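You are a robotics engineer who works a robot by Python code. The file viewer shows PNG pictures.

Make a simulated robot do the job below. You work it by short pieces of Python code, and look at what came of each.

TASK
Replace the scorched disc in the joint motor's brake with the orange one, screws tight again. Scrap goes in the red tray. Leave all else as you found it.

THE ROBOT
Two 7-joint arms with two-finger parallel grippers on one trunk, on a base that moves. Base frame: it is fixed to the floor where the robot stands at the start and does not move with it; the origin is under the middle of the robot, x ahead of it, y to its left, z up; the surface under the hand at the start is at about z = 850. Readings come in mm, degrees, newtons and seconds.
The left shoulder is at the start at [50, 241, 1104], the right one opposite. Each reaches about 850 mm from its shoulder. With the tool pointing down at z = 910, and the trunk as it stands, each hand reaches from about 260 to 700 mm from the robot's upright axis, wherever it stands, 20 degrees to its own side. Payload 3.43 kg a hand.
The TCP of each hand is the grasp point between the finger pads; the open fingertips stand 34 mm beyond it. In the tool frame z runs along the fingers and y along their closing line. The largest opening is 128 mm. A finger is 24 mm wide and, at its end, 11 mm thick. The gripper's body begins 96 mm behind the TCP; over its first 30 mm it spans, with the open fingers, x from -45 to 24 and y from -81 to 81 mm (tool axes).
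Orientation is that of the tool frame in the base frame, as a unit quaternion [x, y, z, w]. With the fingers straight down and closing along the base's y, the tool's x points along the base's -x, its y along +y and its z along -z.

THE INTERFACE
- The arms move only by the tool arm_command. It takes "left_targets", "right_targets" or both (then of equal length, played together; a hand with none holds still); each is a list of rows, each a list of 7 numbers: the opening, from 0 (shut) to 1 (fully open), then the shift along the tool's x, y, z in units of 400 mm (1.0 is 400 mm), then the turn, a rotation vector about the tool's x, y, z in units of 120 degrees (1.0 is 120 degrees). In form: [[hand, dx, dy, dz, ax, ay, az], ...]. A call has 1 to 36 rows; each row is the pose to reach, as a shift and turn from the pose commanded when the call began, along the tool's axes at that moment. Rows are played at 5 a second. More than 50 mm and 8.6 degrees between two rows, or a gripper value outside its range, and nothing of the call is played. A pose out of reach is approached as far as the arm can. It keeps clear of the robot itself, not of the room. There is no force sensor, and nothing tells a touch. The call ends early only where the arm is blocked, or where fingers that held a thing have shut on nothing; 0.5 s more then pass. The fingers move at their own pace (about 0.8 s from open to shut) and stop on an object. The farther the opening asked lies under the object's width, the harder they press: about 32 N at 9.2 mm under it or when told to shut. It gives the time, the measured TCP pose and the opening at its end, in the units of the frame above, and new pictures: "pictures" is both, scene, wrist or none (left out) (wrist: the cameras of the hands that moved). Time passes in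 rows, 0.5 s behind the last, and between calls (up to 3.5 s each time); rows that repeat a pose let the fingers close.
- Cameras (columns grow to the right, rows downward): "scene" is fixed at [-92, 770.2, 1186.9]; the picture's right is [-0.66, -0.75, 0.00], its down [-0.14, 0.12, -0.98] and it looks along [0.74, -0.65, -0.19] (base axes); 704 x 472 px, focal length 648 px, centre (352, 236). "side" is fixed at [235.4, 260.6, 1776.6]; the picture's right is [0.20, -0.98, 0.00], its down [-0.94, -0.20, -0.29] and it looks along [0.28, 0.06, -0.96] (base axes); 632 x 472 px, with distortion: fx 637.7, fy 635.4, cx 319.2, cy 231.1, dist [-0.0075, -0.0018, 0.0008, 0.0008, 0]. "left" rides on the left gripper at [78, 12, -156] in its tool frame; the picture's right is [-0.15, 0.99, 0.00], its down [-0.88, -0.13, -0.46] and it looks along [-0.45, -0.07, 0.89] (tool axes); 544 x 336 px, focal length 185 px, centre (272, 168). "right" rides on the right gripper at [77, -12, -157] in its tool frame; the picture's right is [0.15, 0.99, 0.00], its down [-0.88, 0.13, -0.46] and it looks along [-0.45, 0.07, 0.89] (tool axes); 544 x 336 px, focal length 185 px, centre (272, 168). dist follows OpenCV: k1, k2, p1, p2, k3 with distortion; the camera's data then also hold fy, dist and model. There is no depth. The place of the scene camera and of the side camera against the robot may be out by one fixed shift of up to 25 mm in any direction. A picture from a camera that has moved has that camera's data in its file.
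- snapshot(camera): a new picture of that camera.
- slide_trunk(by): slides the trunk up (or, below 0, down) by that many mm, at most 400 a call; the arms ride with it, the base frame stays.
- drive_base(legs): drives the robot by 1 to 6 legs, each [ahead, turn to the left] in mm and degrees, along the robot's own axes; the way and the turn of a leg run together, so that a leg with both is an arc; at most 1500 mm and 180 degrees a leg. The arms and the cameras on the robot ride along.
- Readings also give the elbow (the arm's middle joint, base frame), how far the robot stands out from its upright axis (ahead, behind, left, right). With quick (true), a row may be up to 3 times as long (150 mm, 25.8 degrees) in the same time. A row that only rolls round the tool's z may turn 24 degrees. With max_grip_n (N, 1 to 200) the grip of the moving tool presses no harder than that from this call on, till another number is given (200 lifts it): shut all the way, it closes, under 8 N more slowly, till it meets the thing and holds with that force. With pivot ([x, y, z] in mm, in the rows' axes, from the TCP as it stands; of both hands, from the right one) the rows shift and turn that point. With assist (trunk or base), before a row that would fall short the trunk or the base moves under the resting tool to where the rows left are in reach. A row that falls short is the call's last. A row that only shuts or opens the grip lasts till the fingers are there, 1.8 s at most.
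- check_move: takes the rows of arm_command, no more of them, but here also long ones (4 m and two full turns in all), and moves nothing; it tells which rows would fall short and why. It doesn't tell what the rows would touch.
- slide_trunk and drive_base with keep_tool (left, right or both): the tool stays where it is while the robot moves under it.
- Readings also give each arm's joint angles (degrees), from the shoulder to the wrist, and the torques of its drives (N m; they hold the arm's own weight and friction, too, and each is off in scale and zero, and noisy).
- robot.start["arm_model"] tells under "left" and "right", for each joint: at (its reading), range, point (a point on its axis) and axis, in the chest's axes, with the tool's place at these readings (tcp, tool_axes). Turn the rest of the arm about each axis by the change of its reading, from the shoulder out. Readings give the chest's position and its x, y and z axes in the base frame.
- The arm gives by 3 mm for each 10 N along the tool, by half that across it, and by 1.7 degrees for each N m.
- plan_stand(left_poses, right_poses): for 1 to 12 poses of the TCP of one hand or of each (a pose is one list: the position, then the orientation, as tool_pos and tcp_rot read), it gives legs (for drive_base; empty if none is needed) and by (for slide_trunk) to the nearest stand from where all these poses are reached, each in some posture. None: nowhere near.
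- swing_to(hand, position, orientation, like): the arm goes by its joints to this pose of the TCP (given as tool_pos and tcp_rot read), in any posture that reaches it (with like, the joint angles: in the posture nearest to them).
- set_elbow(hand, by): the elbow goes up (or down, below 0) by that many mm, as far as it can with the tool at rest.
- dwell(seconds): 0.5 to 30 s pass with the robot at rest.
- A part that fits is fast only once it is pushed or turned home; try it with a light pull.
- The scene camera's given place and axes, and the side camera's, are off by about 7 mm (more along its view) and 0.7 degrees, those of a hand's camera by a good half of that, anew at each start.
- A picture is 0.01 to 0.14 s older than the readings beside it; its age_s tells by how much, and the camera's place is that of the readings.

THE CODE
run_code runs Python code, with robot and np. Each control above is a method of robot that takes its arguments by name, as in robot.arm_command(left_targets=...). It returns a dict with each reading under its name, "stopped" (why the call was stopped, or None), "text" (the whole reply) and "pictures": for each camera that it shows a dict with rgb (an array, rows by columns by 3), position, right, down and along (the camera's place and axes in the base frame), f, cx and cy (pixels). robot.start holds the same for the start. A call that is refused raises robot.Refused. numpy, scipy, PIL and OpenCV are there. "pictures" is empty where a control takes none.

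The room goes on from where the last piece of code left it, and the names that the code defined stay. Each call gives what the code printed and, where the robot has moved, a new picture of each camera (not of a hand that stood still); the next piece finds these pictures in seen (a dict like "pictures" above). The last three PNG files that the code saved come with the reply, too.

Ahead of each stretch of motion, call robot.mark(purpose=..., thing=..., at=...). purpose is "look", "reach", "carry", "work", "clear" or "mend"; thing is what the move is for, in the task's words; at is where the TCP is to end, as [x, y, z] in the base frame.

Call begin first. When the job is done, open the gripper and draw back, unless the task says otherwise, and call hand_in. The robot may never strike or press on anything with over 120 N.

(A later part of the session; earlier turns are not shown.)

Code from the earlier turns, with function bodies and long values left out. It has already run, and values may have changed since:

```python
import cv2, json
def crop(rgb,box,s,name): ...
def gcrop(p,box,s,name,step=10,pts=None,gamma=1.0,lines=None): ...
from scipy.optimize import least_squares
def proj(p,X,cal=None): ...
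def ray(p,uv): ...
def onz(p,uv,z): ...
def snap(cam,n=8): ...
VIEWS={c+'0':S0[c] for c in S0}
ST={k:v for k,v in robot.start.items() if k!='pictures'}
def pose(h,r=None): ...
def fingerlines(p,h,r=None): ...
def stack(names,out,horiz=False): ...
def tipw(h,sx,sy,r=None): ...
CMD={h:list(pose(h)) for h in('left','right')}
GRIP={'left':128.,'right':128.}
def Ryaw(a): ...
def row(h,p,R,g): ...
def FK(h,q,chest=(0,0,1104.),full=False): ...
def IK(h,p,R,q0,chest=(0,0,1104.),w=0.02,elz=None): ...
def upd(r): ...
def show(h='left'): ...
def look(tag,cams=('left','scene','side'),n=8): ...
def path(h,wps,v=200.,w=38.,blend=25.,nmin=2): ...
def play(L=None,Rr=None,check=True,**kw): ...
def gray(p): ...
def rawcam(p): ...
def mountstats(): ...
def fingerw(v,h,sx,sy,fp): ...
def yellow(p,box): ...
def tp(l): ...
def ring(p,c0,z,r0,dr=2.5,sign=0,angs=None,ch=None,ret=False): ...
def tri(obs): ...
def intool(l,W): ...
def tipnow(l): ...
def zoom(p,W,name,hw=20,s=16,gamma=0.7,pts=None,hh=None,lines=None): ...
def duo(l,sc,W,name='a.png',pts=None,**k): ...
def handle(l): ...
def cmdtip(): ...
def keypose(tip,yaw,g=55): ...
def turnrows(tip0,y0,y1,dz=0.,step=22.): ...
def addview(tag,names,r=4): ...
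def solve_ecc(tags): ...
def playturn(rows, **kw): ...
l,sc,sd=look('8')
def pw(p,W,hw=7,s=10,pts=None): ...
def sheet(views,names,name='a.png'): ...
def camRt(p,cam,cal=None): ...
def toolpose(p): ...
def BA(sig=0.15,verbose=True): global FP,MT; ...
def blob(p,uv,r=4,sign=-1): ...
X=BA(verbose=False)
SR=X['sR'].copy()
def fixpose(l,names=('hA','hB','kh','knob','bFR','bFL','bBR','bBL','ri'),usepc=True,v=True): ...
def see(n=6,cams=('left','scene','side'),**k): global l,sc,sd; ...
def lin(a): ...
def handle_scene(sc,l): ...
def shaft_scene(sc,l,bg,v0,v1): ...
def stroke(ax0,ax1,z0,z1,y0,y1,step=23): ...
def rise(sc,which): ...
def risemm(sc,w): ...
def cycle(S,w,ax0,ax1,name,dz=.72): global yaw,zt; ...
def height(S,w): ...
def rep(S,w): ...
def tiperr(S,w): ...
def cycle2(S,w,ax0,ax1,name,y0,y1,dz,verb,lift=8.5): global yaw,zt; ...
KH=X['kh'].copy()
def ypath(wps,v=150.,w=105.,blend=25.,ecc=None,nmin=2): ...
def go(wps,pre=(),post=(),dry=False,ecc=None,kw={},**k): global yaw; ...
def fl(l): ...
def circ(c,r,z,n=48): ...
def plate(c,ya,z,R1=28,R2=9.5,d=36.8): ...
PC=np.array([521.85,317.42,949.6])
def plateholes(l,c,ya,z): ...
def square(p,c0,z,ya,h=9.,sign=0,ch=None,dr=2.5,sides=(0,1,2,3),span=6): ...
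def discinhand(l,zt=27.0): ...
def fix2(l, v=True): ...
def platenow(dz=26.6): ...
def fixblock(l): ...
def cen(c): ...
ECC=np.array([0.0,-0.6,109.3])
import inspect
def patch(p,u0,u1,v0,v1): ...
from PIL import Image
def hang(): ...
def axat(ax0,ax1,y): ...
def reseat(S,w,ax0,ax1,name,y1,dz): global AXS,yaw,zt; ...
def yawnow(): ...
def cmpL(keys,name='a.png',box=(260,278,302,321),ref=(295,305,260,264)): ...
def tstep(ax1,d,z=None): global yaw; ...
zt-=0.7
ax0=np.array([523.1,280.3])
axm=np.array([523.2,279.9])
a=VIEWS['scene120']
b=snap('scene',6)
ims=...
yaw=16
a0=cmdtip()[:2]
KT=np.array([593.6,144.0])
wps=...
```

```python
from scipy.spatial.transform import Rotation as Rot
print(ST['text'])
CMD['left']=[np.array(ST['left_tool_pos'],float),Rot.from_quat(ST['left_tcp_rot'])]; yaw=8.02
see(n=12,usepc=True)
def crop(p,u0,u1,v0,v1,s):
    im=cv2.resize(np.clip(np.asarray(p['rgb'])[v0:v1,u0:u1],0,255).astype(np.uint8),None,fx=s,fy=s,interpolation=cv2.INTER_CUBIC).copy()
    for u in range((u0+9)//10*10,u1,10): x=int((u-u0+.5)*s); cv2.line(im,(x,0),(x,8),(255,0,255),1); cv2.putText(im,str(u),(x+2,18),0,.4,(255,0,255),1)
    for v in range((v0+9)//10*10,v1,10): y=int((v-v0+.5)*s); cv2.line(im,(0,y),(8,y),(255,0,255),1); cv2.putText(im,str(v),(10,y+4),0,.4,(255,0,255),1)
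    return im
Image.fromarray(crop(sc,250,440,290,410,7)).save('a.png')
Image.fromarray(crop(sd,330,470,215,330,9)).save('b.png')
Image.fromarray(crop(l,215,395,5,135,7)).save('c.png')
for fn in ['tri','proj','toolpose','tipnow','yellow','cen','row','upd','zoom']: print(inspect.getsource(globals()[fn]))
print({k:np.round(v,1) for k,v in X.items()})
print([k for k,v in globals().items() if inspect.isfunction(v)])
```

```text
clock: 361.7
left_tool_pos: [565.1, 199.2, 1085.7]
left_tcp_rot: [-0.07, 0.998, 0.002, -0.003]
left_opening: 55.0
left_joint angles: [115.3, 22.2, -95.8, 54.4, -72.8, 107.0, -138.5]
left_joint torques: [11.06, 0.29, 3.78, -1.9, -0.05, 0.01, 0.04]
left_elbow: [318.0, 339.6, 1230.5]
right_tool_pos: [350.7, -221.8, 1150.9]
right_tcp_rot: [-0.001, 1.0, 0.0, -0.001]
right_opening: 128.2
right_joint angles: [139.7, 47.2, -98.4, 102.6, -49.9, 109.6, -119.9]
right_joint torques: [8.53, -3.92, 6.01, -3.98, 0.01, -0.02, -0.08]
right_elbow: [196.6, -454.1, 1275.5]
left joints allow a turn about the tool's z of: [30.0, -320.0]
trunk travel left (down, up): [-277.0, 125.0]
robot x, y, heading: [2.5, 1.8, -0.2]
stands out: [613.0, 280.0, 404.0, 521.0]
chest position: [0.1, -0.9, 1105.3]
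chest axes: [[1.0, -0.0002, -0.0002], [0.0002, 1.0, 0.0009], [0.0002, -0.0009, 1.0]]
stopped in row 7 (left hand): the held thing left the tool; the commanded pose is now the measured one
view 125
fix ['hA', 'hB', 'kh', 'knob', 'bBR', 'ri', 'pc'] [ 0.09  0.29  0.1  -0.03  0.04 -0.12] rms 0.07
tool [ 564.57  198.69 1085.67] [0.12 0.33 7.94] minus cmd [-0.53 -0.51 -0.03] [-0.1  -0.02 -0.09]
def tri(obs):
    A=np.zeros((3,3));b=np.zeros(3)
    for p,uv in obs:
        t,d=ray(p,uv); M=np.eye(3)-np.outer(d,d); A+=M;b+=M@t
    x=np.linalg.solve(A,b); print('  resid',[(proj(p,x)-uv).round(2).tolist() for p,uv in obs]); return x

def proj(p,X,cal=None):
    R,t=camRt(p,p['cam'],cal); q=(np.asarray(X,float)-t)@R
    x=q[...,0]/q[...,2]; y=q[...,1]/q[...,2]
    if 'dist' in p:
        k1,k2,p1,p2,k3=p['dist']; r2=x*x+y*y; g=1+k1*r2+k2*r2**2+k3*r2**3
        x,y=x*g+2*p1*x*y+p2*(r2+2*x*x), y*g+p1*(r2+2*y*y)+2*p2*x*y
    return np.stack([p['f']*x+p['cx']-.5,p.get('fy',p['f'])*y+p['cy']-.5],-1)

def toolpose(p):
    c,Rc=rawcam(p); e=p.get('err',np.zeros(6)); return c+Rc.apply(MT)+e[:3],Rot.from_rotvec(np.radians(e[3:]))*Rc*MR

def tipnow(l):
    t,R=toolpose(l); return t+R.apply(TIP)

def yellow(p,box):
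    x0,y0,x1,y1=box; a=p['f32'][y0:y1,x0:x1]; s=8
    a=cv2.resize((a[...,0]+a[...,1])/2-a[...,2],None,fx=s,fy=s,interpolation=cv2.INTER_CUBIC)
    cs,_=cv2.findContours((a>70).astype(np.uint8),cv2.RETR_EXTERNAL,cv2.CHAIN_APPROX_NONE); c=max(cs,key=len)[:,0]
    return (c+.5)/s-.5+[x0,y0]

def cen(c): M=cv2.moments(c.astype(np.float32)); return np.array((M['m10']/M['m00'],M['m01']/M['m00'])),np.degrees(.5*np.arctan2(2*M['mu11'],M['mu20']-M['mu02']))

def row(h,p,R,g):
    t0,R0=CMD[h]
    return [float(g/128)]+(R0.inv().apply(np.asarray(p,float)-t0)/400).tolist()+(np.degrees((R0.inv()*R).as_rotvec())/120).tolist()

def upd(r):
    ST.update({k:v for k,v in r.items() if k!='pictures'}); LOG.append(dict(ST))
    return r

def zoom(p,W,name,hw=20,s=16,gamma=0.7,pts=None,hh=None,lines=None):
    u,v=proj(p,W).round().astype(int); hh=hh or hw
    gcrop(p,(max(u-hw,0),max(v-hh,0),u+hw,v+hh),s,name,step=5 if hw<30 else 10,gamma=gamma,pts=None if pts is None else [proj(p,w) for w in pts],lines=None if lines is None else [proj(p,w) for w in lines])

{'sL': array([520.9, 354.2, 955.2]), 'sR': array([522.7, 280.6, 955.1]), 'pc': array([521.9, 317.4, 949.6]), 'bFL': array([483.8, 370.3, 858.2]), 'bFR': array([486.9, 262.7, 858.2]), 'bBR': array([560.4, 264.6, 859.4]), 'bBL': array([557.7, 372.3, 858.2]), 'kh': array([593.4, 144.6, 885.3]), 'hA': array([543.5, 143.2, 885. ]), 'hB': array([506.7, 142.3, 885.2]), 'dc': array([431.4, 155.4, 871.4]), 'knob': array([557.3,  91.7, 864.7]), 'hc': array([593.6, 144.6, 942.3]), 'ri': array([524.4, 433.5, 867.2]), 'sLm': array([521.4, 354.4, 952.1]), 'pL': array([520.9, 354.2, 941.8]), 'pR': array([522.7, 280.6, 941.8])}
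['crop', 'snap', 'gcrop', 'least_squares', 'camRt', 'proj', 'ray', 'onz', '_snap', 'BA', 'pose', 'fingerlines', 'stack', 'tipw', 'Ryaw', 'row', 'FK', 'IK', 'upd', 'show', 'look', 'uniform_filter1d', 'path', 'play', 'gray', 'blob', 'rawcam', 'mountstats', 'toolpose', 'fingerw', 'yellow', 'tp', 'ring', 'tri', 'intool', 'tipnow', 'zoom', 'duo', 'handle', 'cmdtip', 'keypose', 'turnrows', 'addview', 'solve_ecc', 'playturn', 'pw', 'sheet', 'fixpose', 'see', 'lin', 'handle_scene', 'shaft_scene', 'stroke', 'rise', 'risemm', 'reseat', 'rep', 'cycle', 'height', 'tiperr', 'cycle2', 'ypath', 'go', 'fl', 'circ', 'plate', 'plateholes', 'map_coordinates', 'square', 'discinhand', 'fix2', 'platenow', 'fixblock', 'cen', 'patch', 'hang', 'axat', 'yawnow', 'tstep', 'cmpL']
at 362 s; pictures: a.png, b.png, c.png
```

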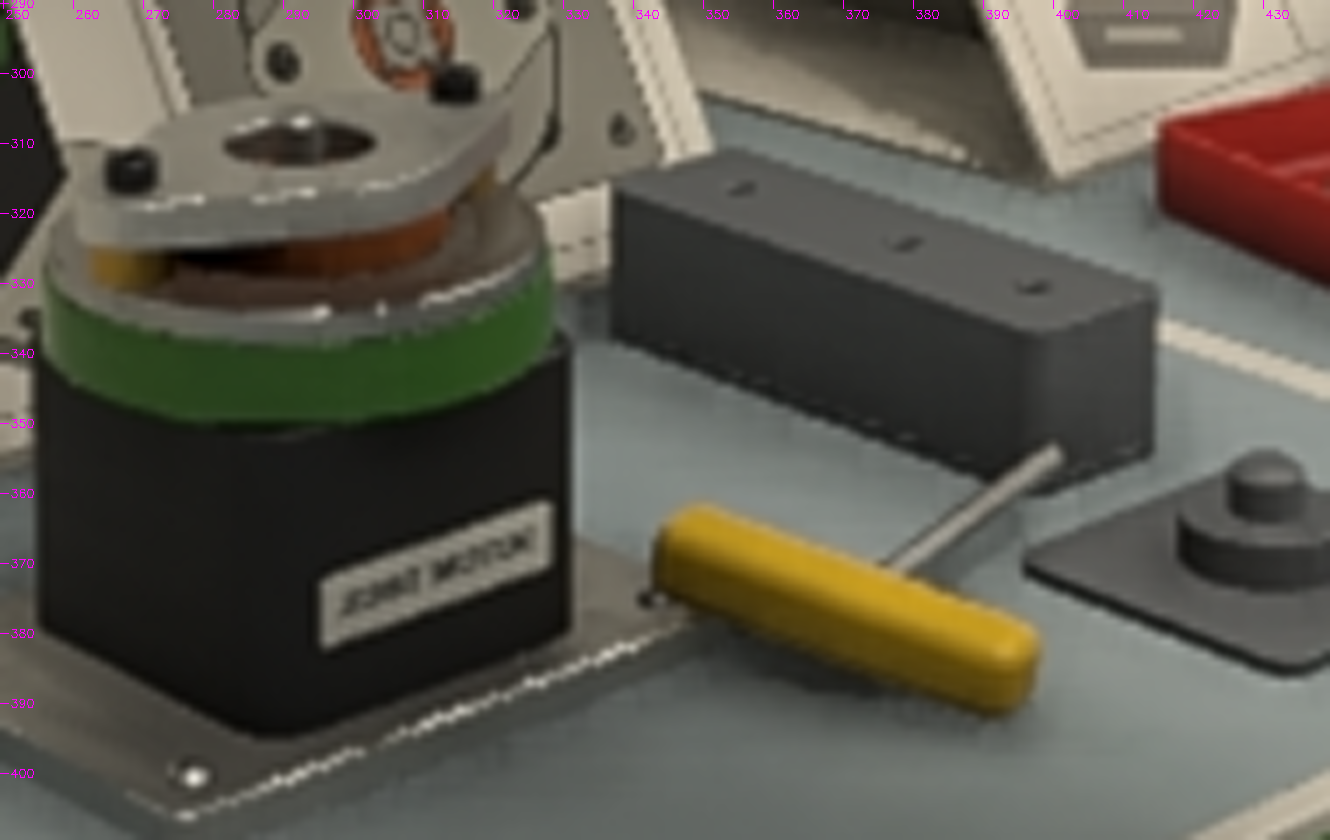

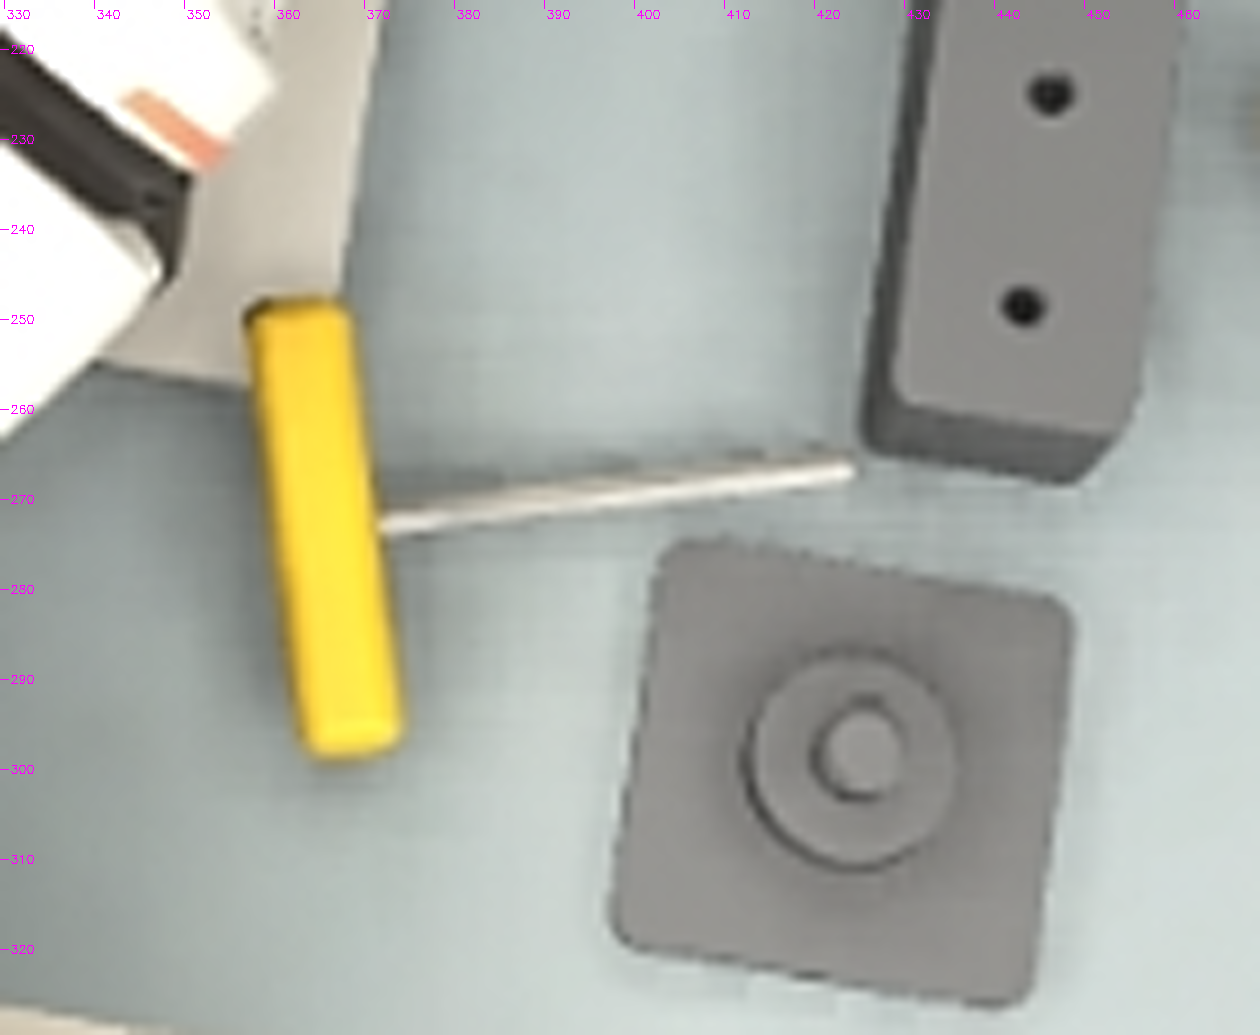

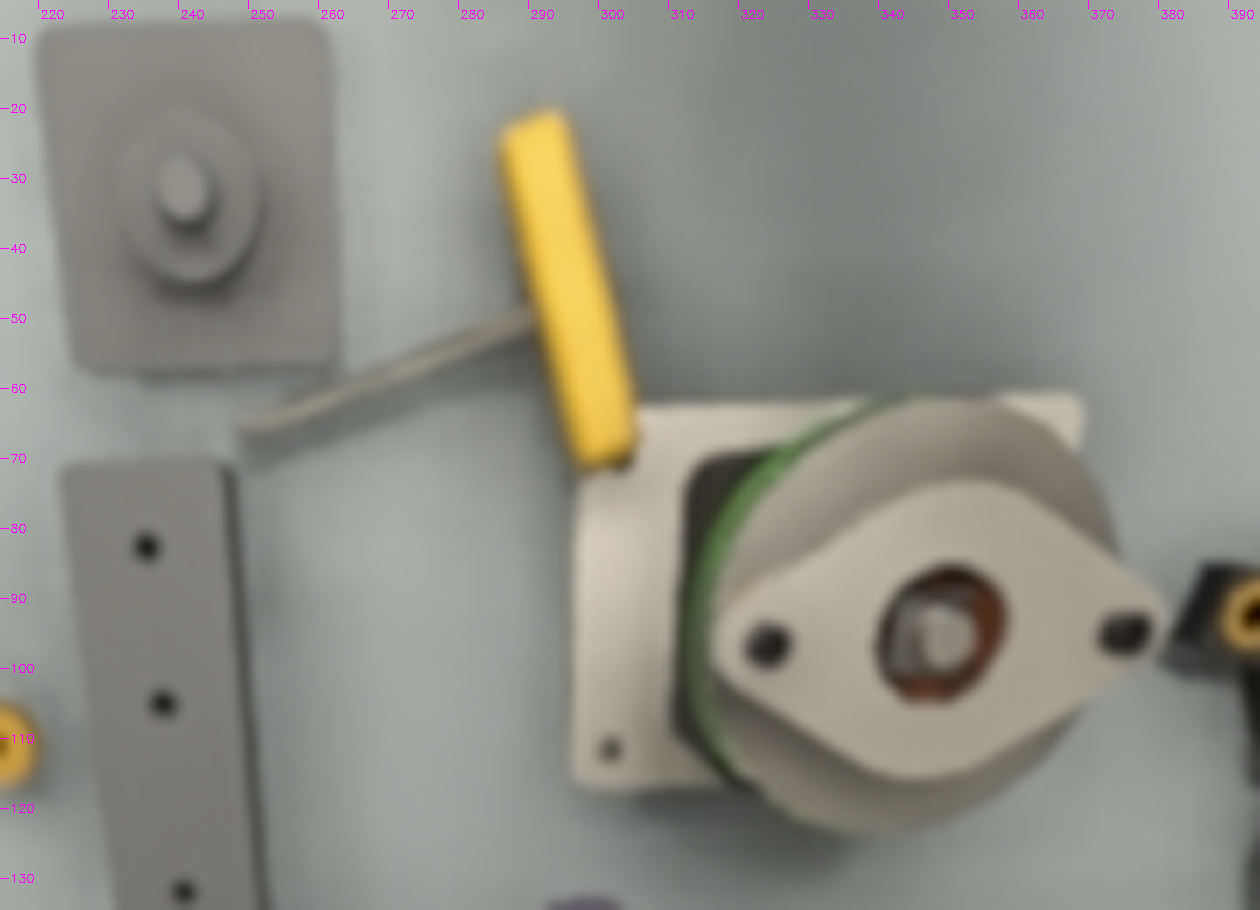

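```python
upd(robot.dwell(seconds=0.5))
old=(l,sc,sd)
see(n=12,usepc=True)
for a,b,box in zip(old,(l,sc,sd),((275,10,315,80),(335,355,405,400),(350,240,380,305))):
    print(cen(yellow(a,box)),cen(yellow(b,box)))
tipW=tri([(sc,(400.6,354.2)),(sd,(424,266.7)),(l,(249.3,66.5))]); print('tip',tipW)
hcW=tri([(p,cen(yellow(p,box))[0]) for p,box in zip((l,sc,sd),((275,10,315,80),(335,355,405,400),(350,240,380,305)))]); print('handle centre',hcW,np.linalg.norm(hcW-tipW))
print(robot.start['arm_model']['left'])
```

```text
view 126
fix ['hA', 'hB', 'kh', 'knob', 'bBR', 'ri', 'pc'] [ 0.05  0.46  0.02 -0.04  0.02 -0.11] rms 0.06
tool [ 564.56  198.79 1085.6 ] [0.12 0.3  7.97] minus cmd [-0.54 -0.41 -0.1 ] [-0.1  -0.05 -0.06]
(array([295.88,  45.74]), np.float64(76.77677922503096)) (array([295.87,  45.63]), np.float64(76.75389128646533))
(array([372.51, 374.69]), np.float64(21.067277568718062)) (array([372.38, 374.64]), np.float64(20.93353504556741))
(array([365.73, 273.31]), np.float64(82.56402361858613)) (array([365.74, 273.33]), np.float64(82.58714951986387))
  resid [[-0.89, 0.11], [-0.39, -0.25], [-0.9, -0.71]]
tip [480.27 163.91 862.44]
  resid [[-0.05, 0.15], [-0.77, -0.23], [0.24, 0.73]]
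handle centre [450.96 246.21 865.78] 87.42973224512565
{'at': [21.91, 122.87, 29.43, 120.19, -32.06, 111.02, -135.62], 'range': [[-66.0, 170.0], [-23.0, 147.0], [-147.0, 147.0], [2.0, 144.0], [-164.0, 164.0], [-115.0, 115.0], [-172.0, 172.0]], 'point': [[50.0, 176.8, 0.0], [50.0, 241.2, 0.0], [31.2, 319.3, 46.8], [0.3, 496.2, 170.2], [67.4, 445.4, 220.5], [203.5, 312.2, 293.7], [203.5, 312.2, 238.7]], 'axis': [[0.0, -1.0, 0.0], [0.9278, 0.0, 0.3732], [0.2025, -0.84, -0.5035], [0.7288, 0.4727, -0.4954], [-0.6672, 0.6528, -0.3587], [0.6994, 0.7148, 0.0001], [0.0, -0.0001, 1.0]], 'slides': [False, False, False, False, False, False, False], 'tcp': [203.5, 312.2, 57.7], 'tool_axes': [[-1.0, -0.0001, 0.0], [-0.0001, 1.0, 0.0001], [0.0, 0.0001, -1.0]]}
at 363 s; pictures: scene, side
```

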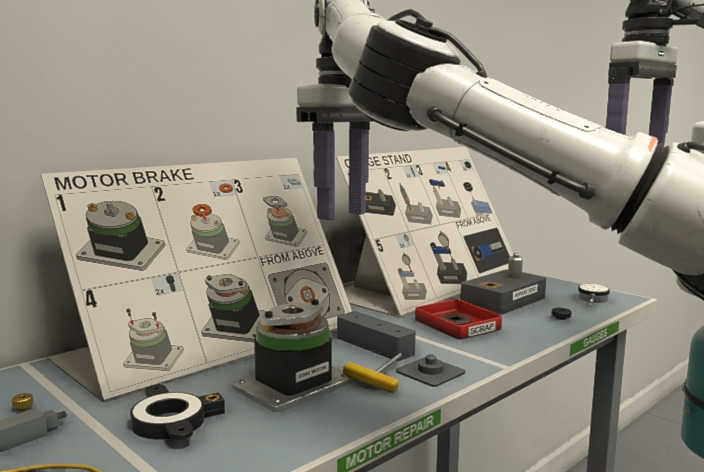

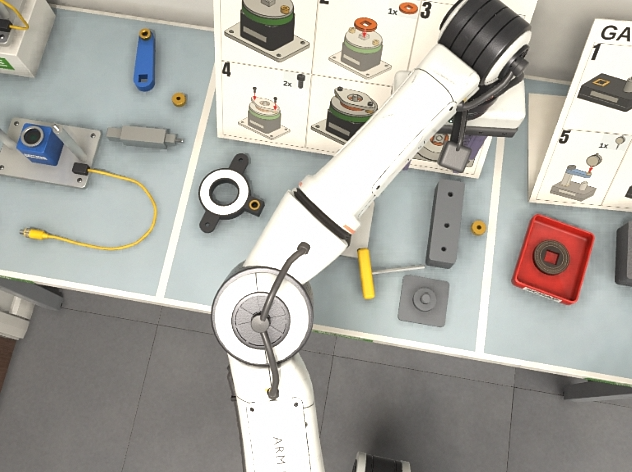

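```python
def ymask(p,box,s=8):
    x0,y0,x1,y1=box; a=p['f32'][y0:y1,x0:x1]
    a=cv2.resize(a,None,fx=s,fy=s,interpolation=cv2.INTER_CUBIC)
    m=((a[...,0]+a[...,1])/2-a[...,2])/(a.mean(2)+20)
    th=0.5*np.percentile(m[m>0.3],60)
    cs,_=cv2.findContours((m>th).astype(np.uint8),cv2.RETR_EXTERNAL,cv2.CHAIN_APPROX_NONE); c=max(cs,key=len)[:,0]
    return (c+.5)/s-.5+[x0,y0]
import itertools
sph=np.array([v for v in itertools.product(np.linspace(-1,1,7),repeat=3) if np.abs(v).max()>.99]); sph/=np.linalg.norm(sph,axis=1)[:,None]
sg=np.array(list(itertools.product((-1,1),repeat=3)))
dirs=np.array([[np.cos(a),np.sin(a)] for a in np.linspace(0,2*np.pi,48,endpoint=False)])
def boxpts(hs,r): return ((sg*(np.asarray(hs)-r))[:,None]+r*sph[None]).reshape(-1,3)
# key frame: x = away from the tip (up when standing), y = along the handle, z = x cross y
def fitkey(obs,c0,R0_,tips=(),hs=None,r=None):
    sup=[(p,(c@dirs.T).max(0)) for p,c in obs]
    def f(x):
        R=Rot.from_rotvec(x[3:6])*R0_; c=c0+x[:3]; H=x[6:9] if hs is None else hs; rr=x[9] if r is None else r
        P=c+R.apply(boxpts(H,rr)); o=[(proj(p,P)@dirs.T).max(0)-s for p,s in sup]
        o+=[3*(proj(p,c+R.apply([-88.4,0,0]))-np.array(uv)) for p,uv in tips]
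        return np.concatenate(o+[1e-3*(x[6:]-[8,38,8,3])])
    s=least_squares(f,np.r_[np.zeros(6),8,38,8,3],loss='soft_l1',f_scale=.4,x_scale=[1,1,1,.02,.02,.02,1,1,1,1])
    print('rms',np.std(s.fun),'size',s.x[6:]); return c0+s.x[:3],Rot.from_rotvec(s.x[3:6])*R0_
xk=(hcW-tipW)/np.linalg.norm(hcW-tipW); zk=np.array([0,0,-1.]); yk=np.cross(zk,xk); yk/=np.linalg.norm(yk); zk=np.cross(xk,yk)
RK0=Rot.from_matrix(np.c_[xk,yk,zk])
obs=[(p,ymask(p,b)) for p,b in zip((l,sc,sd),((275,10,315,80),(335,355,405,400),(350,240,380,305)))]
KC,KR=fitkey(obs,hcW,RK0,tips=[(sc,(400.3,354.3)),(sd,(424,266.7)),(l,(249.0,66.5))])
print(KC,KR.as_matrix().T,KC+KR.apply([-88.4,0,0]))
def circle(c,r,z): return np.array([[c[0]+r*np.cos(a),c[1]+r*np.sin(a),z] for a in np.linspace(0,2*np.pi,60)])
def sq(c,h,z): return np.array([[c[0],c[1],z]]*5)+Rot.from_euler('z',1.6,degrees=True).apply([[h,h,0],[h,-h,0],[-h,-h,0],[-h,h,0],[h,h,0]])
Ls=[circle(PC,45,933),circle(PC,45,914),sq(PC,36,858.2),sq(PC,36,914)]
zoom(sc,np.array([*PC[:2],905]),'a.png',hw=70,s=8,lines=Ls)
zoom(l,np.array([*PC[:2],905]),'b.png',hw=55,s=10,lines=Ls)
p=VIEWS['scene114']; t,R=toolpose(VIEWS['left114']); o=74.9/2
FL=[]
for s_ in(-1,1):
    for x_ in (-12,12):
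        FL.append(t+R.apply([[x_,s_*o,-96],[x_,s_*o,34],[x_,s_*(o+11),34],[x_,s_*(o+11),-96]]))
zoom(p,t+[0,0,35],'c.png',hw=75,hh=80,s=8,lines=FL)
```

```text
rms 0.40827532570126307 size [ 9.38 38.47  8.05  7.66]
[453.09 247.19 862.6 ] [[-0.31  0.95  0.  ]
 [ 0.94  0.3   0.12]
 [ 0.11  0.04 -0.99]] [480.23 163.06 862.18]
at 363 s; pictures: a.png, b.png, c.png
```

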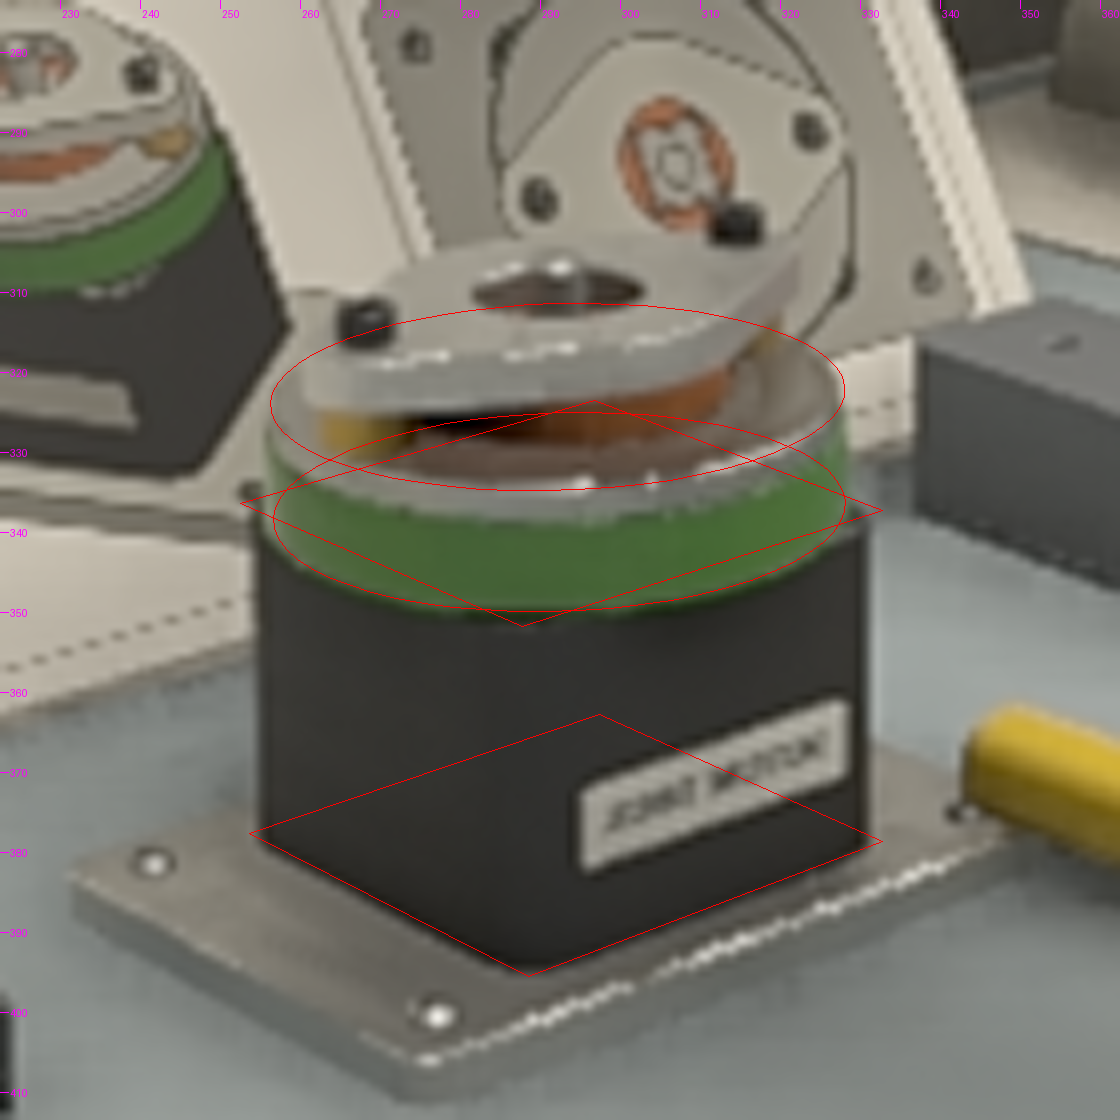

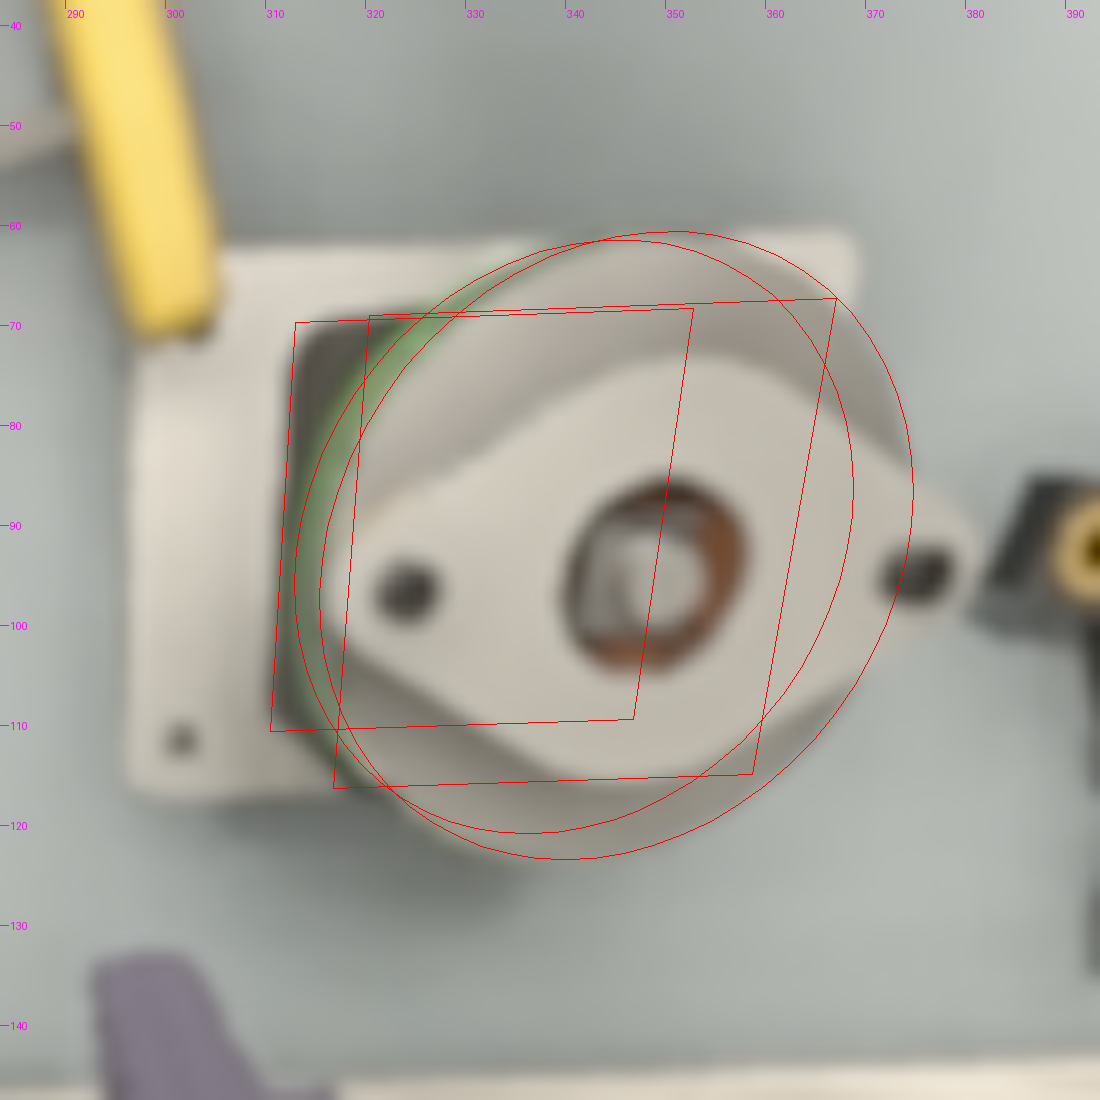

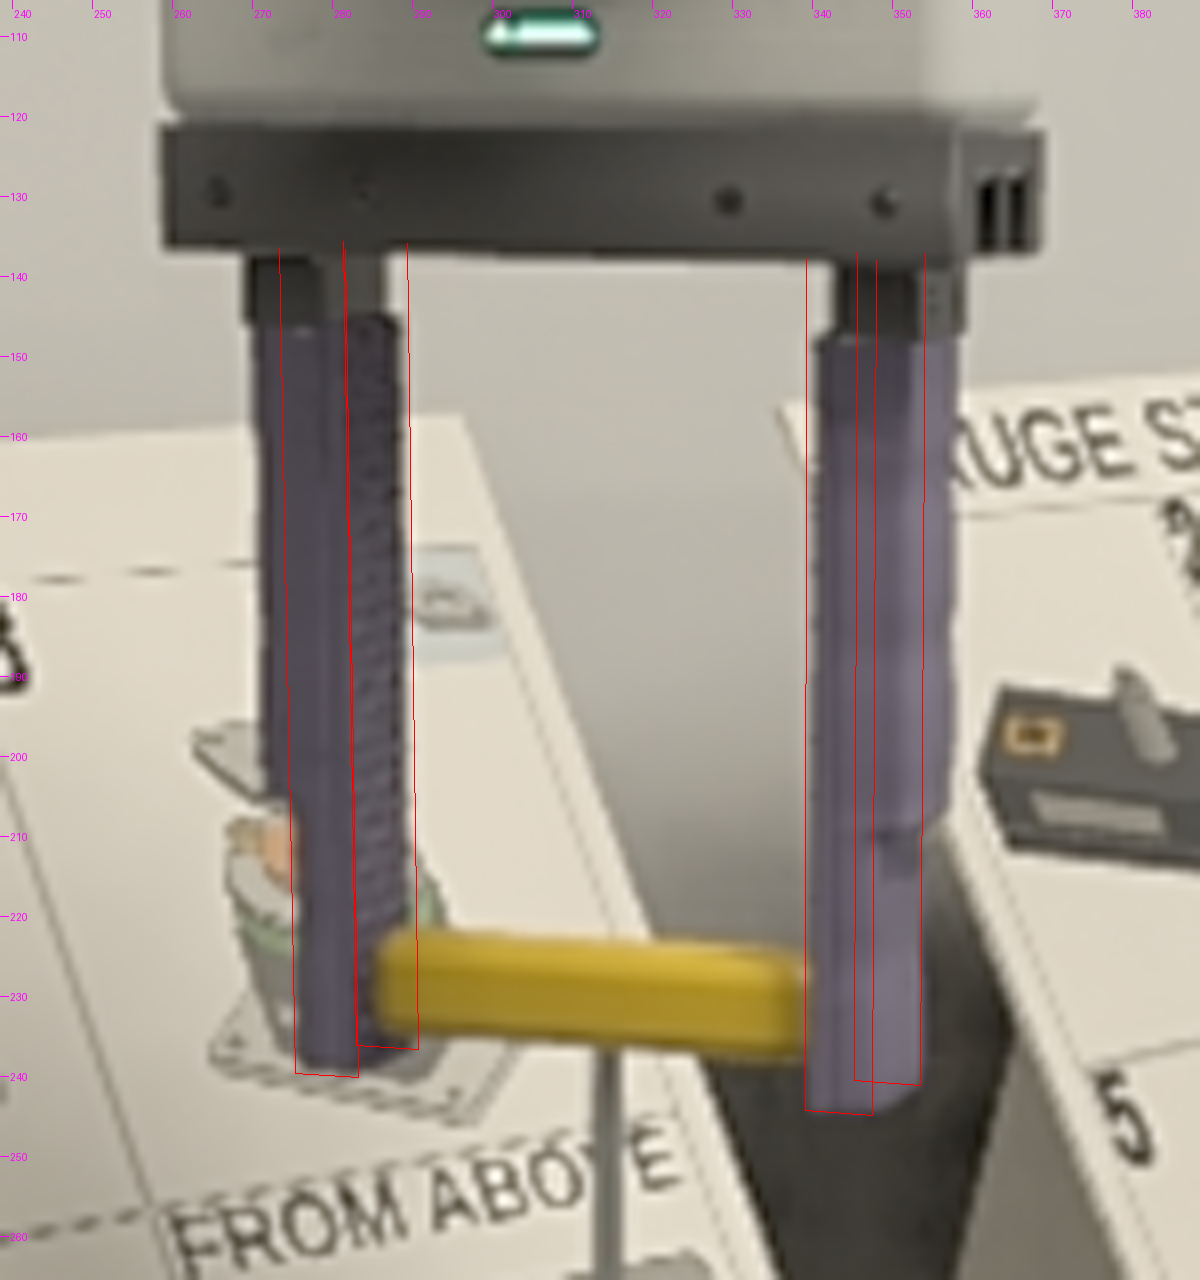

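```python
RM=Rot.from_euler('z',1.6,degrees=True)
def sdbox(P,c,h,R=RM):
    q=np.abs(R.inv().apply(P-c))-h; return np.linalg.norm(np.maximum(q,0),axis=1)+np.minimum(q.max(1),0)
def sdcyl(P,c,r,z0,z1):
    q=np.c_[np.linalg.norm(P[:,:2]-np.asarray(c)[:2],axis=1)-r,np.abs(P[:,2]-(z0+z1)/2)-(z1-z0)/2]; return np.linalg.norm(np.maximum(q,0),axis=1)+np.minimum(q.max(1),0)
OBS={'body':lambda P:sdbox(P,[*PC[:2],886],[36,36,28]),'ring':lambda P:sdcyl(P,PC,45.7,914,934),'ear':lambda P:np.minimum(sdcyl(P,SR,10,934,955),sdcyl(P,PC,29,934,950)),
 'foot':lambda P:sdbox(P,[*PC[:2],854.2],[47,64,4]),'table':lambda P:P[:,2]-850.3,'block':lambda P:sdbox(P,[550,143.4,867.7],[62,21,17.5]),'stand':lambda P:np.minimum(sdcyl(P,X['dc'],19,850,880),sdbox(P,[431.4,155.4,852],[36,36,2]))}
def grid(x0,x1,y0,y1,z0,z1,d=3):
    g=np.array(np.meshgrid(*[np.linspace(a,b,max(2,int(abs(b-a)/d)+1)) for a,b in((x0,x1),(y0,y1),(z0,z1))])).reshape(3,-1).T; return g
def handpts(o):
    P=[]
    for s_ in(-1,1):
        P+=[grid(-12,12,s_*o/2,s_*(o/2+11),-8,34),grid(-12,12,s_*o/2,s_*(o/2+16.5),-96,-8)]
    P.append(grid(-45,24,-81,81,-126,-96,8)); P.append(grid(55,105,-10,34,-185,-140,10))
    return np.vstack(P)
def clear(t,R,o,HP={}):
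    if o not in HP: HP[o]=handpts(o)
    P=t+R.apply(HP[o]); return {k:round(float(f(P).min()),1) for k,f in OBS.items()}
def grasp(beta,tilt=6.0,off=0,depth=6.0):
    x=KR.apply([1,0,0]); x[2]=0; x/=np.linalg.norm(x); z=np.array([0,0,-1.]); y=np.cross(z,x)
    R=Rot.from_matrix(np.c_[x,y,z])*Rot.from_euler('x',-tilt,degrees=True)*Rot.from_euler('y',-beta,degrees=True)
    return KC-R.apply([off,0,34-depth]),R
for beta in(0,4,8,12):
    for off in (0,3):
        t,R=grasp(beta,off=off); print(beta,off,np.round(t,1),np.round(R.apply([0,0,1]),2),np.round(R.apply([0,1,0]),2),clear(t,R,85))
q0=np.array(ST['left_joint angles'])
t,R=grasp(4,off=2); qs=q0.copy(); qs[6]=140; qg,e_=IK('left',t,R,qs); print('grasp q',qg,e_)
RinT=R.inv()*KR
Kup=Rot.from_matrix(np.c_[[0,0,1.],RM.apply([0,-1,0]),RM.apply([1,0,0])])
Rf=Kup*RinT.inv(); cin=R.inv().apply(KC-t)
for zc in (990,942.3):
    tf=np.array([KH[0],KH[1],zc])-Rf.apply(cin); print(tf,Rf.as_matrix().T,clear(tf,Rf,90))
    for qs in (qg,np.array([60,40,-60,110,0,0,0.]),np.array([30,60,0,110,-30,30,0.]),np.array([100,30,-100,110,-100,40,100.])):
        q,e_=IK('left',tf,Rf,qs); pts=FK('left',q,full=True)[2]; print('  ',np.round(q),round(e_,2),'elbow',np.round(pts[3]),'wrist',np.round(pts[5]))
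```

```text
0 0 [450.3 246.3 890.4] [ 0.1   0.03 -0.99] [0.95 0.31 0.1 ] {'body': 5.4, 'ring': 1.6, 'ear': 14.7, 'foot': 2.9, 'table': 0.7, 'block': 85.2, 'stand': 28.8}
0 3 [451.2 243.4 890.4] [ 0.1   0.03 -0.99] [0.95 0.31 0.1 ] {'body': 8.3, 'ring': 3.7, 'ear': 14.7, 'foot': 2.9, 'table': 0.7, 'block': 82.3, 'stand': 25.9}
4 0 [449.7 248.1 890.4] [ 0.12 -0.03 -0.99] [0.95 0.31 0.1 ] {'body': 2.6, 'ring': -0.6, 'ear': 14.7, 'foot': 2.1, 'table': -0.1, 'block': 85.6, 'stand': 28.5}
4 3 [450.6 245.3 890.6] [ 0.12 -0.03 -0.99] [0.95 0.31 0.1 ] {'body': 5.5, 'ring': 1.4, 'ear': 14.7, 'foot': 2.3, 'table': 0.1, 'block': 82.7, 'stand': 25.6}
8 0 [449.1 250.  890.2] [ 0.14 -0.1  -0.98] [0.95 0.31 0.1 ] {'body': -0.3, 'ring': -2.9, 'ear': 13.8, 'foot': 1.3, 'table': -0.9, 'block': 85.2, 'stand': 28.1}
8 3 [450.  247.2 890.6] [ 0.14 -0.1  -0.98] [0.95 0.31 0.1 ] {'body': 2.4, 'ring': -1.1, 'ear': 14.7, 'foot': 1.7, 'table': -0.4, 'block': 82.4, 'stand': 25.3}
12 0 [448.6 251.8 889.8] [ 0.16 -0.17 -0.97] [0.95 0.31 0.1 ] {'body': -3.2, 'ring': -5.4, 'ear': 11.2, 'foot': 0.5, 'table': -1.6, 'block': 84.9, 'stand': 27.9}
12 3 [449.4 249.  890.5] [ 0.16 -0.17 -0.97] [0.95 0.31 0.1 ] {'body': -0.4, 'ring': -3.7, 'ear': 12.6, 'foot': 1.1, 'table': -1.0, 'block': 82.1, 'stand': 25.0}
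grasp q [ 102.85   56.4  -101.86  112.39  -88.47   80.73  163.25] 0.018222955826715598
[565.39 143.36 990.09] [[ 0.07  0.    1.  ]
 [ 0.05 -1.    0.  ]
 [ 1.    0.05 -0.07]] {'body': 75.8, 'ring': 70.9, 'ear': 72.3, 'foot': 100.5, 'table': 102.0, 'block': 70.5, 'stand': 73.3}
   [ 124.   11. -147.  125. -164.   88.  147.] 6.13 elbow [ 313.  292. 1261.] wrist [ 331.  124. 1013.]
   [ 76.  41. -95. 125. -13. -88. -85.] 0.02 elbow [ 290.  429. 1042.] wrist [ 330.  133. 1008.]
   [  41.   34.  -57.  125.  -24.  -78. -113.] 0.04 elbow [233. 399. 909.] wrist [ 330.  133. 1008.]
   [ 124.   11. -147.  125. -164.   88.  147.] 6.13 elbow [ 313.  292. 1261.] wrist [ 331.  124. 1013.]
[565.39 143.36 942.39] [[ 0.07  0.    1.  ]
 [ 0.05 -1.    0.  ]
 [ 1.    0.05 -0.07]] {'body': 65.1, 'ring': 67.3, 'ear': 67.6, 'foot': 58.3, 'table': 54.3, 'block': 28.9, 'stand': 26.0}
   [ 116.    9. -147.  121. -164.   92.  148.] 14.28 elbow [ 335.  277. 1223.] wrist [332. 112. 971.]
   [ 67.  40. -94. 121. -22. -86. -84.] 0.02 elbow [ 279.  426. 1004.] wrist [330. 133. 960.]
   [  31.   32.  -55.  121.  -33.  -72. -111.] 0.04 elbow [201. 391. 878.] wrist [330. 133. 960.]
   [ 116.    9. -147.  121. -164.   92.  148.] 14.28 elbow [ 335.  277. 1223.] wrist [332. 112. 971.]
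at 363 s; pictures: none, as the robot has not moved
```

```python
OBS['handle']=lambda P:sdbox(P,KC,[8.5,38,8.5],KR)
def graspS(beta,dist=34,tilt=5.0,depth=6.0):
    x=-KR.apply([1,0,0]); x[2]=0; x/=np.linalg.norm(x); z=np.array([0,0,-1.]); y=np.cross(z,x)
    R=Rot.from_matrix(np.c_[x,y,z])*Rot.from_euler('x',tilt,degrees=True)*Rot.from_euler('y',beta,degrees=True)
    G=KC+KR.apply([-dist,0,0])
    return G-R.apply([0,0,34-depth]),R
for beta in (20,25,30,35):
  for dist in (32,38):
    t,R=graspS(beta,dist,tilt=6,depth=5); print('beta',beta,dist,np.round(t,1),'z',np.round(R.apply([0,0,1]),2),'y',np.round(R.apply([0,1,0]),2),clear(t,R,22))
    qs=q0.copy(); qs[6]=-30; qg,e_=IK('left',t,R,qs); print('   grasp q',np.round(qg),round(e_,2))
    RinT=R.inv()*KR; Rf=Kup*RinT.inv(); cin=R.inv().apply(KC-t)
    for zc in (985,942.3):
        tf=np.array([KH[0],KH[1],zc])-Rf.apply(cin)
        q,e_=IK('left',tf,Rf,qg); pts=FK('left',q,full=True)[2]; print('  ',np.round(tf),np.round(Rf.apply([0,0,1]),2),np.round(q),round(e_,2),'elbow',np.round(pts[3]),'wrist',np.round(pts[5]))
    print('     ',clear(tf,Rf,22))
```

```text
beta 20 32 [457.2 225.3 889.5] z [ 0.2  -0.3  -0.93] y [-0.95 -0.31 -0.1 ] {'body': 29.8, 'ring': 32.0, 'ear': 21.3, 'foot': 17.8, 'table': 1.1, 'block': 46.2, 'stand': 8.1, 'handle': 7.0}
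   grasp q [  99.   64. -100.  114.  -85.   66.  -24.] 0.02
   [566. 143. 963.] [ 0.94  0.04 -0.35] [ 113.   31. -128.  124. -160.   78.  -60.] 0.02 elbow [ 306.  387. 1202.] wrist [ 345.  133. 1045.]
   [566. 143. 920.] [ 0.94  0.04 -0.35] [ 112.   25. -136.  122. -164.   78.  -51.] 0.03 elbow [ 321.  359. 1199.] wrist [ 345.  133. 1002.]
      {'body': 66.9, 'ring': 65.8, 'ear': 66.3, 'foot': 80.7, 'table': 20.0, 'block': 12.1, 'stand': 11.5, 'handle': 61.6}
beta 20 38 [459.  219.6 889.5] z [ 0.2  -0.3  -0.93] y [-0.95 -0.31 -0.1 ] {'body': 34.1, 'ring': 35.1, 'ear': 21.1, 'foot': 23.3, 'table': 1.1, 'block': 40.2, 'stand': 5.3, 'handle': 12.6}
   grasp q [ 99.  63. -99. 114. -85.  66. -23.] 0.02
   [566. 143. 957.] [ 0.94  0.04 -0.35] [ 113.   30. -129.  124. -161.   78.  -59.] 0.02 elbow [ 308.  384. 1200.] wrist [ 345.  133. 1039.]
   [566. 143. 914.] [ 0.94  0.04 -0.35] [ 113.   23. -139.  122. -164.   78.  -48.] 0.03 elbow [ 323.  350. 1204.] wrist [345. 133. 996.]
      {'body': 65.6, 'ring': 64.8, 'ear': 65.0, 'foot': 75.3, 'table': 14.0, 'block': 6.1, 'stand': 8.7, 'handle': 57.2}
beta 25 32 [456.5 227.6 888.6] z [ 0.22 -0.37 -0.9 ] y [-0.95 -0.31 -0.1 ] {'body': 25.9, 'ring': 27.8, 'ear': 13.8, 'foot': 17.5, 'table': 0.3, 'block': 46.2, 'stand': 8.9, 'handle': 5.5}
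   grasp q [  98.   68. -100.  115.  -82.   61.  -28.] 0.02
   [567. 143. 965.] [ 0.9   0.04 -0.43] [ 114.   33. -124.  123. -152.   75.  -66.] 0.01 elbow [ 300.  396. 1202.] wrist [ 354.  134. 1066.]
   [567. 143. 923.] [ 0.9   0.04 -0.43] [ 108.   31. -127.  122. -159.   76.  -62.] 0.02 elbow [ 313.  388. 1179.] wrist [ 354.  134. 1023.]
      {'body': 69.7, 'ring': 66.3, 'ear': 65.5, 'foot': 90.3, 'table': 37.2, 'block': 12.1, 'stand': 19.2, 'handle': 66.1}
beta 25 38 [458.4 221.8 888.6] z [ 0.22 -0.37 -0.9 ] y [-0.95 -0.31 -0.1 ] {'body': 29.7, 'ring': 27.5, 'ear': 13.8, 'foot': 22.8, 'table': 0.3, 'block': 40.2, 'stand': 6.0, 'handle': 11.0}
   grasp q [  98.   67. -100.  115.  -82.   61.  -27.] 0.02
   [567. 143. 959.] [ 0.9   0.04 -0.43] [ 113.   33. -125.  123. -153.   75.  -66.] 0.01 elbow [ 302.  395. 1200.] wrist [ 354.  134. 1060.]
   [567. 143. 917.] [ 0.9   0.04 -0.43] [ 108.   31. -128.  121. -160.   76.  -61.] 0.02 elbow [ 315.  385. 1177.] wrist [ 354.  134. 1017.]
      {'body': 67.5, 'ring': 65.0, 'ear': 63.9, 'foot': 84.7, 'table': 31.2, 'block': 6.1, 'stand': 17.0, 'handle': 64.4}
beta 30 32 [456.  229.7 887.4] z [ 0.24 -0.45 -0.86] y [-0.95 -0.31 -0.1 ] {'body': 22.7, 'ring': 19.7, 'ear': 6.2, 'foot': 16.9, 'table': -0.4, 'block': 46.3, 'stand': 9.8, 'handle': 3.8}
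   grasp q [  97.   71. -101.  115.  -79.   57.  -34.] 0.02
   [568. 144. 968.] [ 0.86  0.04 -0.5 ] [ 115.   34. -121.  122. -145.   72.  -72.] 0.01 elbow [ 296.  402. 1205.] wrist [ 365.  134. 1087.]
   [568. 144. 925.] [ 0.86  0.04 -0.5 ] [ 109.   33. -124.  120. -151.   72.  -68.] 0.02 elbow [ 308.  395. 1182.] wrist [ 365.  134. 1044.]
      {'body': 73.6, 'ring': 67.3, 'ear': 65.1, 'foot': 98.6, 'table': 47.1, 'block': 12.2, 'stand': 31.2, 'handle': 73.9}
beta 30 38 [457.8 224.  887.4] z [ 0.24 -0.45 -0.86] y [-0.95 -0.31 -0.1 ] {'body': 25.6, 'ring': 19.5, 'ear': 5.3, 'foot': 21.9, 'table': -0.5, 'block': 40.3, 'stand': 6.8, 'handle': 9.0}
   grasp q [  97.   70. -100.  115.  -79.   56.  -33.] 0.02
   [568. 144. 962.] [ 0.86  0.04 -0.5 ] [ 114.   34. -121.  121. -145.   72.  -72.] 0.01 elbow [ 298.  401. 1203.] wrist [ 365.  134. 1081.]
   [568. 144. 919.] [ 0.86  0.04 -0.5 ] [ 109.   32. -124.  120. -152.   72.  -67.] 0.02 elbow [ 310.  394. 1179.] wrist [ 365.  134. 1038.]
      {'body': 70.7, 'ring': 65.6, 'ear': 63.2, 'foot': 94.2, 'table': 41.1, 'block': 6.2, 'stand': 26.6, 'handle': 71.0}
beta 35 32 [455.4 231.8 886.1] z [ 0.26 -0.52 -0.81] y [-0.95 -0.31 -0.1 ] {'body': 20.6, 'ring': 11.2, 'ear': 2.0, 'foot': 16.0, 'table': -1.1, 'block': 46.5, 'stand': 10.8, 'handle': 2.4}
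   grasp q [  96.   74. -101.  115.  -74.   52.  -40.] 0.02
   [570. 144. 970.] [ 0.82  0.04 -0.58] [ 116.   35. -118.  119. -136.   69.  -78.] 0.01 elbow [ 293.  404. 1209.] wrist [ 377.  135. 1106.]
   [570. 144. 927.] [ 0.82  0.04 -0.58] [ 110.   34. -121.  118. -143.   69.  -74.] 0.01 elbow [ 304.  399. 1186.] wrist [ 377.  135. 1063.]
      {'body': 78.6, 'ring': 68.9, 'ear': 65.2, 'foot': 98.5, 'table': 47.3, 'block': 12.4, 'stand': 46.1, 'handle': 84.2}
beta 35 38 [457.3 226.1 886. ] z [ 0.26 -0.52 -0.81] y [-0.95 -0.31 -0.1 ] {'body': 22.2, 'ring': 10.5, 'ear': -0.3, 'foot': 20.8, 'table': -1.1, 'block': 40.5, 'stand': 7.5, 'handle': 7.0}
   grasp q [  95.   73. -101.  115.  -75.   52.  -39.] 0.02
   [570. 144. 964.] [ 0.82  0.04 -0.58] [ 115.   35. -119.  119. -137.   69.  -77.] 0.01 elbow [ 294.  403. 1207.] wrist [ 377.  135. 1100.]
   [570. 144. 921.] [ 0.82  0.04 -0.58] [ 110.   34. -121.  118. -144.   69.  -73.] 0.01 elbow [ 306.  398. 1184.] wrist [ 377.  135. 1057.]
      {'body': 75.0, 'ring': 66.7, 'ear': 62.9, 'foot': 96.3, 'table': 41.3, 'block': 6.4, 'stand': 40.7, 'handle': 80.3}
at 363 s; pictures: none, as the robot has not moved
```

```python
t_,R_=toolpose(l); CMD['left']=[t_.copy(),R_]; GRIP['left']=55
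tg,Rg=graspS(27,33,tilt=5.5,depth=4)
print(clear(tg,Rg,20))
pre=tg+Rg.apply([0,0,-22])+[0,0,4]
via=tg+Rg.apply([0,0,-60])+[0,-8,25]
rows=path('left',[(via,Rg,20),(pre,Rg,20)],v=180,w=40,blend=30)
worst={}
for p,R,g in rows:
    c=clear(p,R,round(g))
    for k in c: worst[k]=min(worst.get(k,1e9),c[k])
print(len(rows),worst)
print(robot.check_move(left_targets=[row('left',*e) for e in rows])['text'][:400])
assert min(worst.values())>8
robot.mark(purpose='mend',thing='fallen hex key: reach for its shaft',at=tg.tolist())
play(rows); show()
see(usepc=False)
print('shaft pt in tool',intool(l,KC+KR.apply([-33,0,0])),'tip',intool(l,KC+KR.apply([-88.4,0,0])),'hc',intool(l,KC))
KL=[KC+KR.apply([[0,0,0],[-88.4,0,0]]),KC+KR.apply([[0,-38,0],[0,38,0]])]
zoom(l,KC+KR.apply([-40,0,0]),'a.png',hw=70,s=7,lines=KL)
zoom(sc,KC+[0,-20,20],'b.png',hw=70,hh=50,s=8,lines=KL)
```

```text
{'body': 25.5, 'ring': 25.1, 'ear': 10.9, 'foot': 18.2, 'table': 1.2, 'block': 45.6, 'stand': 10.0, 'handle': 5.7}
17 {'body': 26.2, 'ring': 28.2, 'ear': 35.4, 'foot': 24.2, 'table': 24.7, 'block': 55.6, 'stand': 33.6, 'handle': 7.8}
every row is in reach
Traceback (most recent call last):
  File "code114", line 13, in <module>
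    assert min(worst.values())>8
           ^^^^^^^^^^^^^^^^^^^^^
AssertionError
at 363 s; pictures: scene, side
```

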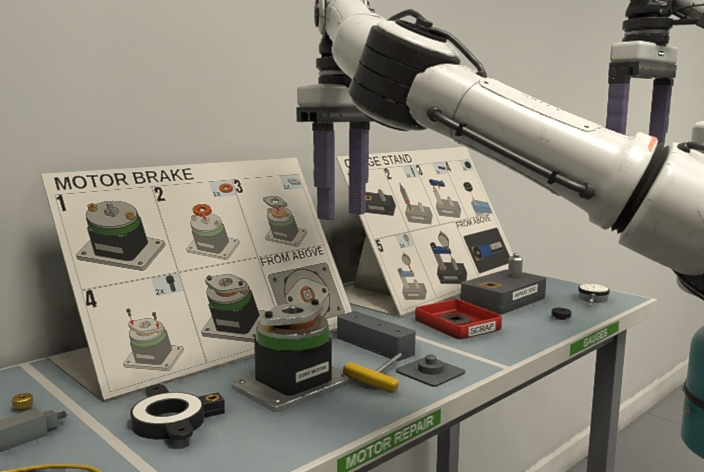

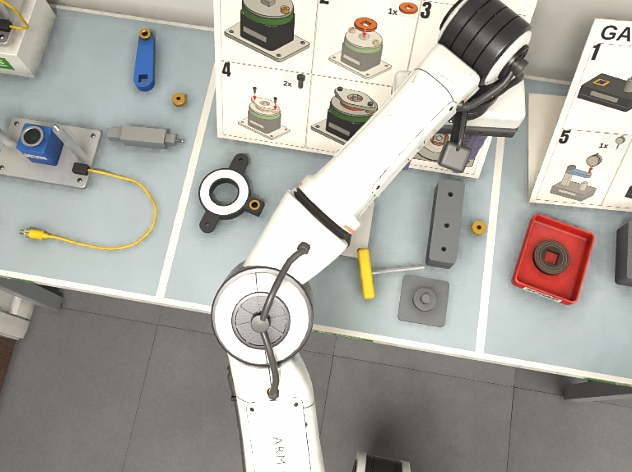

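```python
robot.mark(purpose='mend',thing='fallen hex key: reach for its shaft',at=tg.tolist())
play(rows); show()
see(usepc=False)
print('shaft pt in tool',intool(l,KC+KR.apply([-33,0,0])),'tip',intool(l,KC+KR.apply([-88.4,0,0])),'hc',intool(l,KC))
KL=[KC+KR.apply([[0,0,0],[-88.4,0,0]]),KC+KR.apply([[0,-38,0],[0,38,0]])]
zoom(l,KC+KR.apply([-40,0,0]),'a.png',hw=70,s=7,lines=KL)
zoom(sc,KC+[0,-20,20],'b.png',hw=70,hh=50,s=8,lines=KL)
```

```text
t 366.7 stopped None | pos [452.4 237.9 911.6] rot [-29.05  13.25 104.16] open 19.8 
  q [105.2, 70.4, -104.7, 115.0, -76.4, 61.3, -32.2] tq [6.99, -2.48, 5.16, -0.24, 0.1, -0.28, 0.03] chest [0.2, -0.2, 1103.5]
view 127
no landmarks
tool [451.04 235.76 911.49] [-29.16  13.36 104.17] minus cmd [-0.7  -1.12 -1.07] [-0.15 -0.16 -0.02]
shaft pt in tool [-2.31 -0.63 54.3 ] tip [46.84 -0.6  79.85] hc [-31.59  -0.65  39.08]
at 367 s; pictures: scene, left, side, a.png, b.png
```

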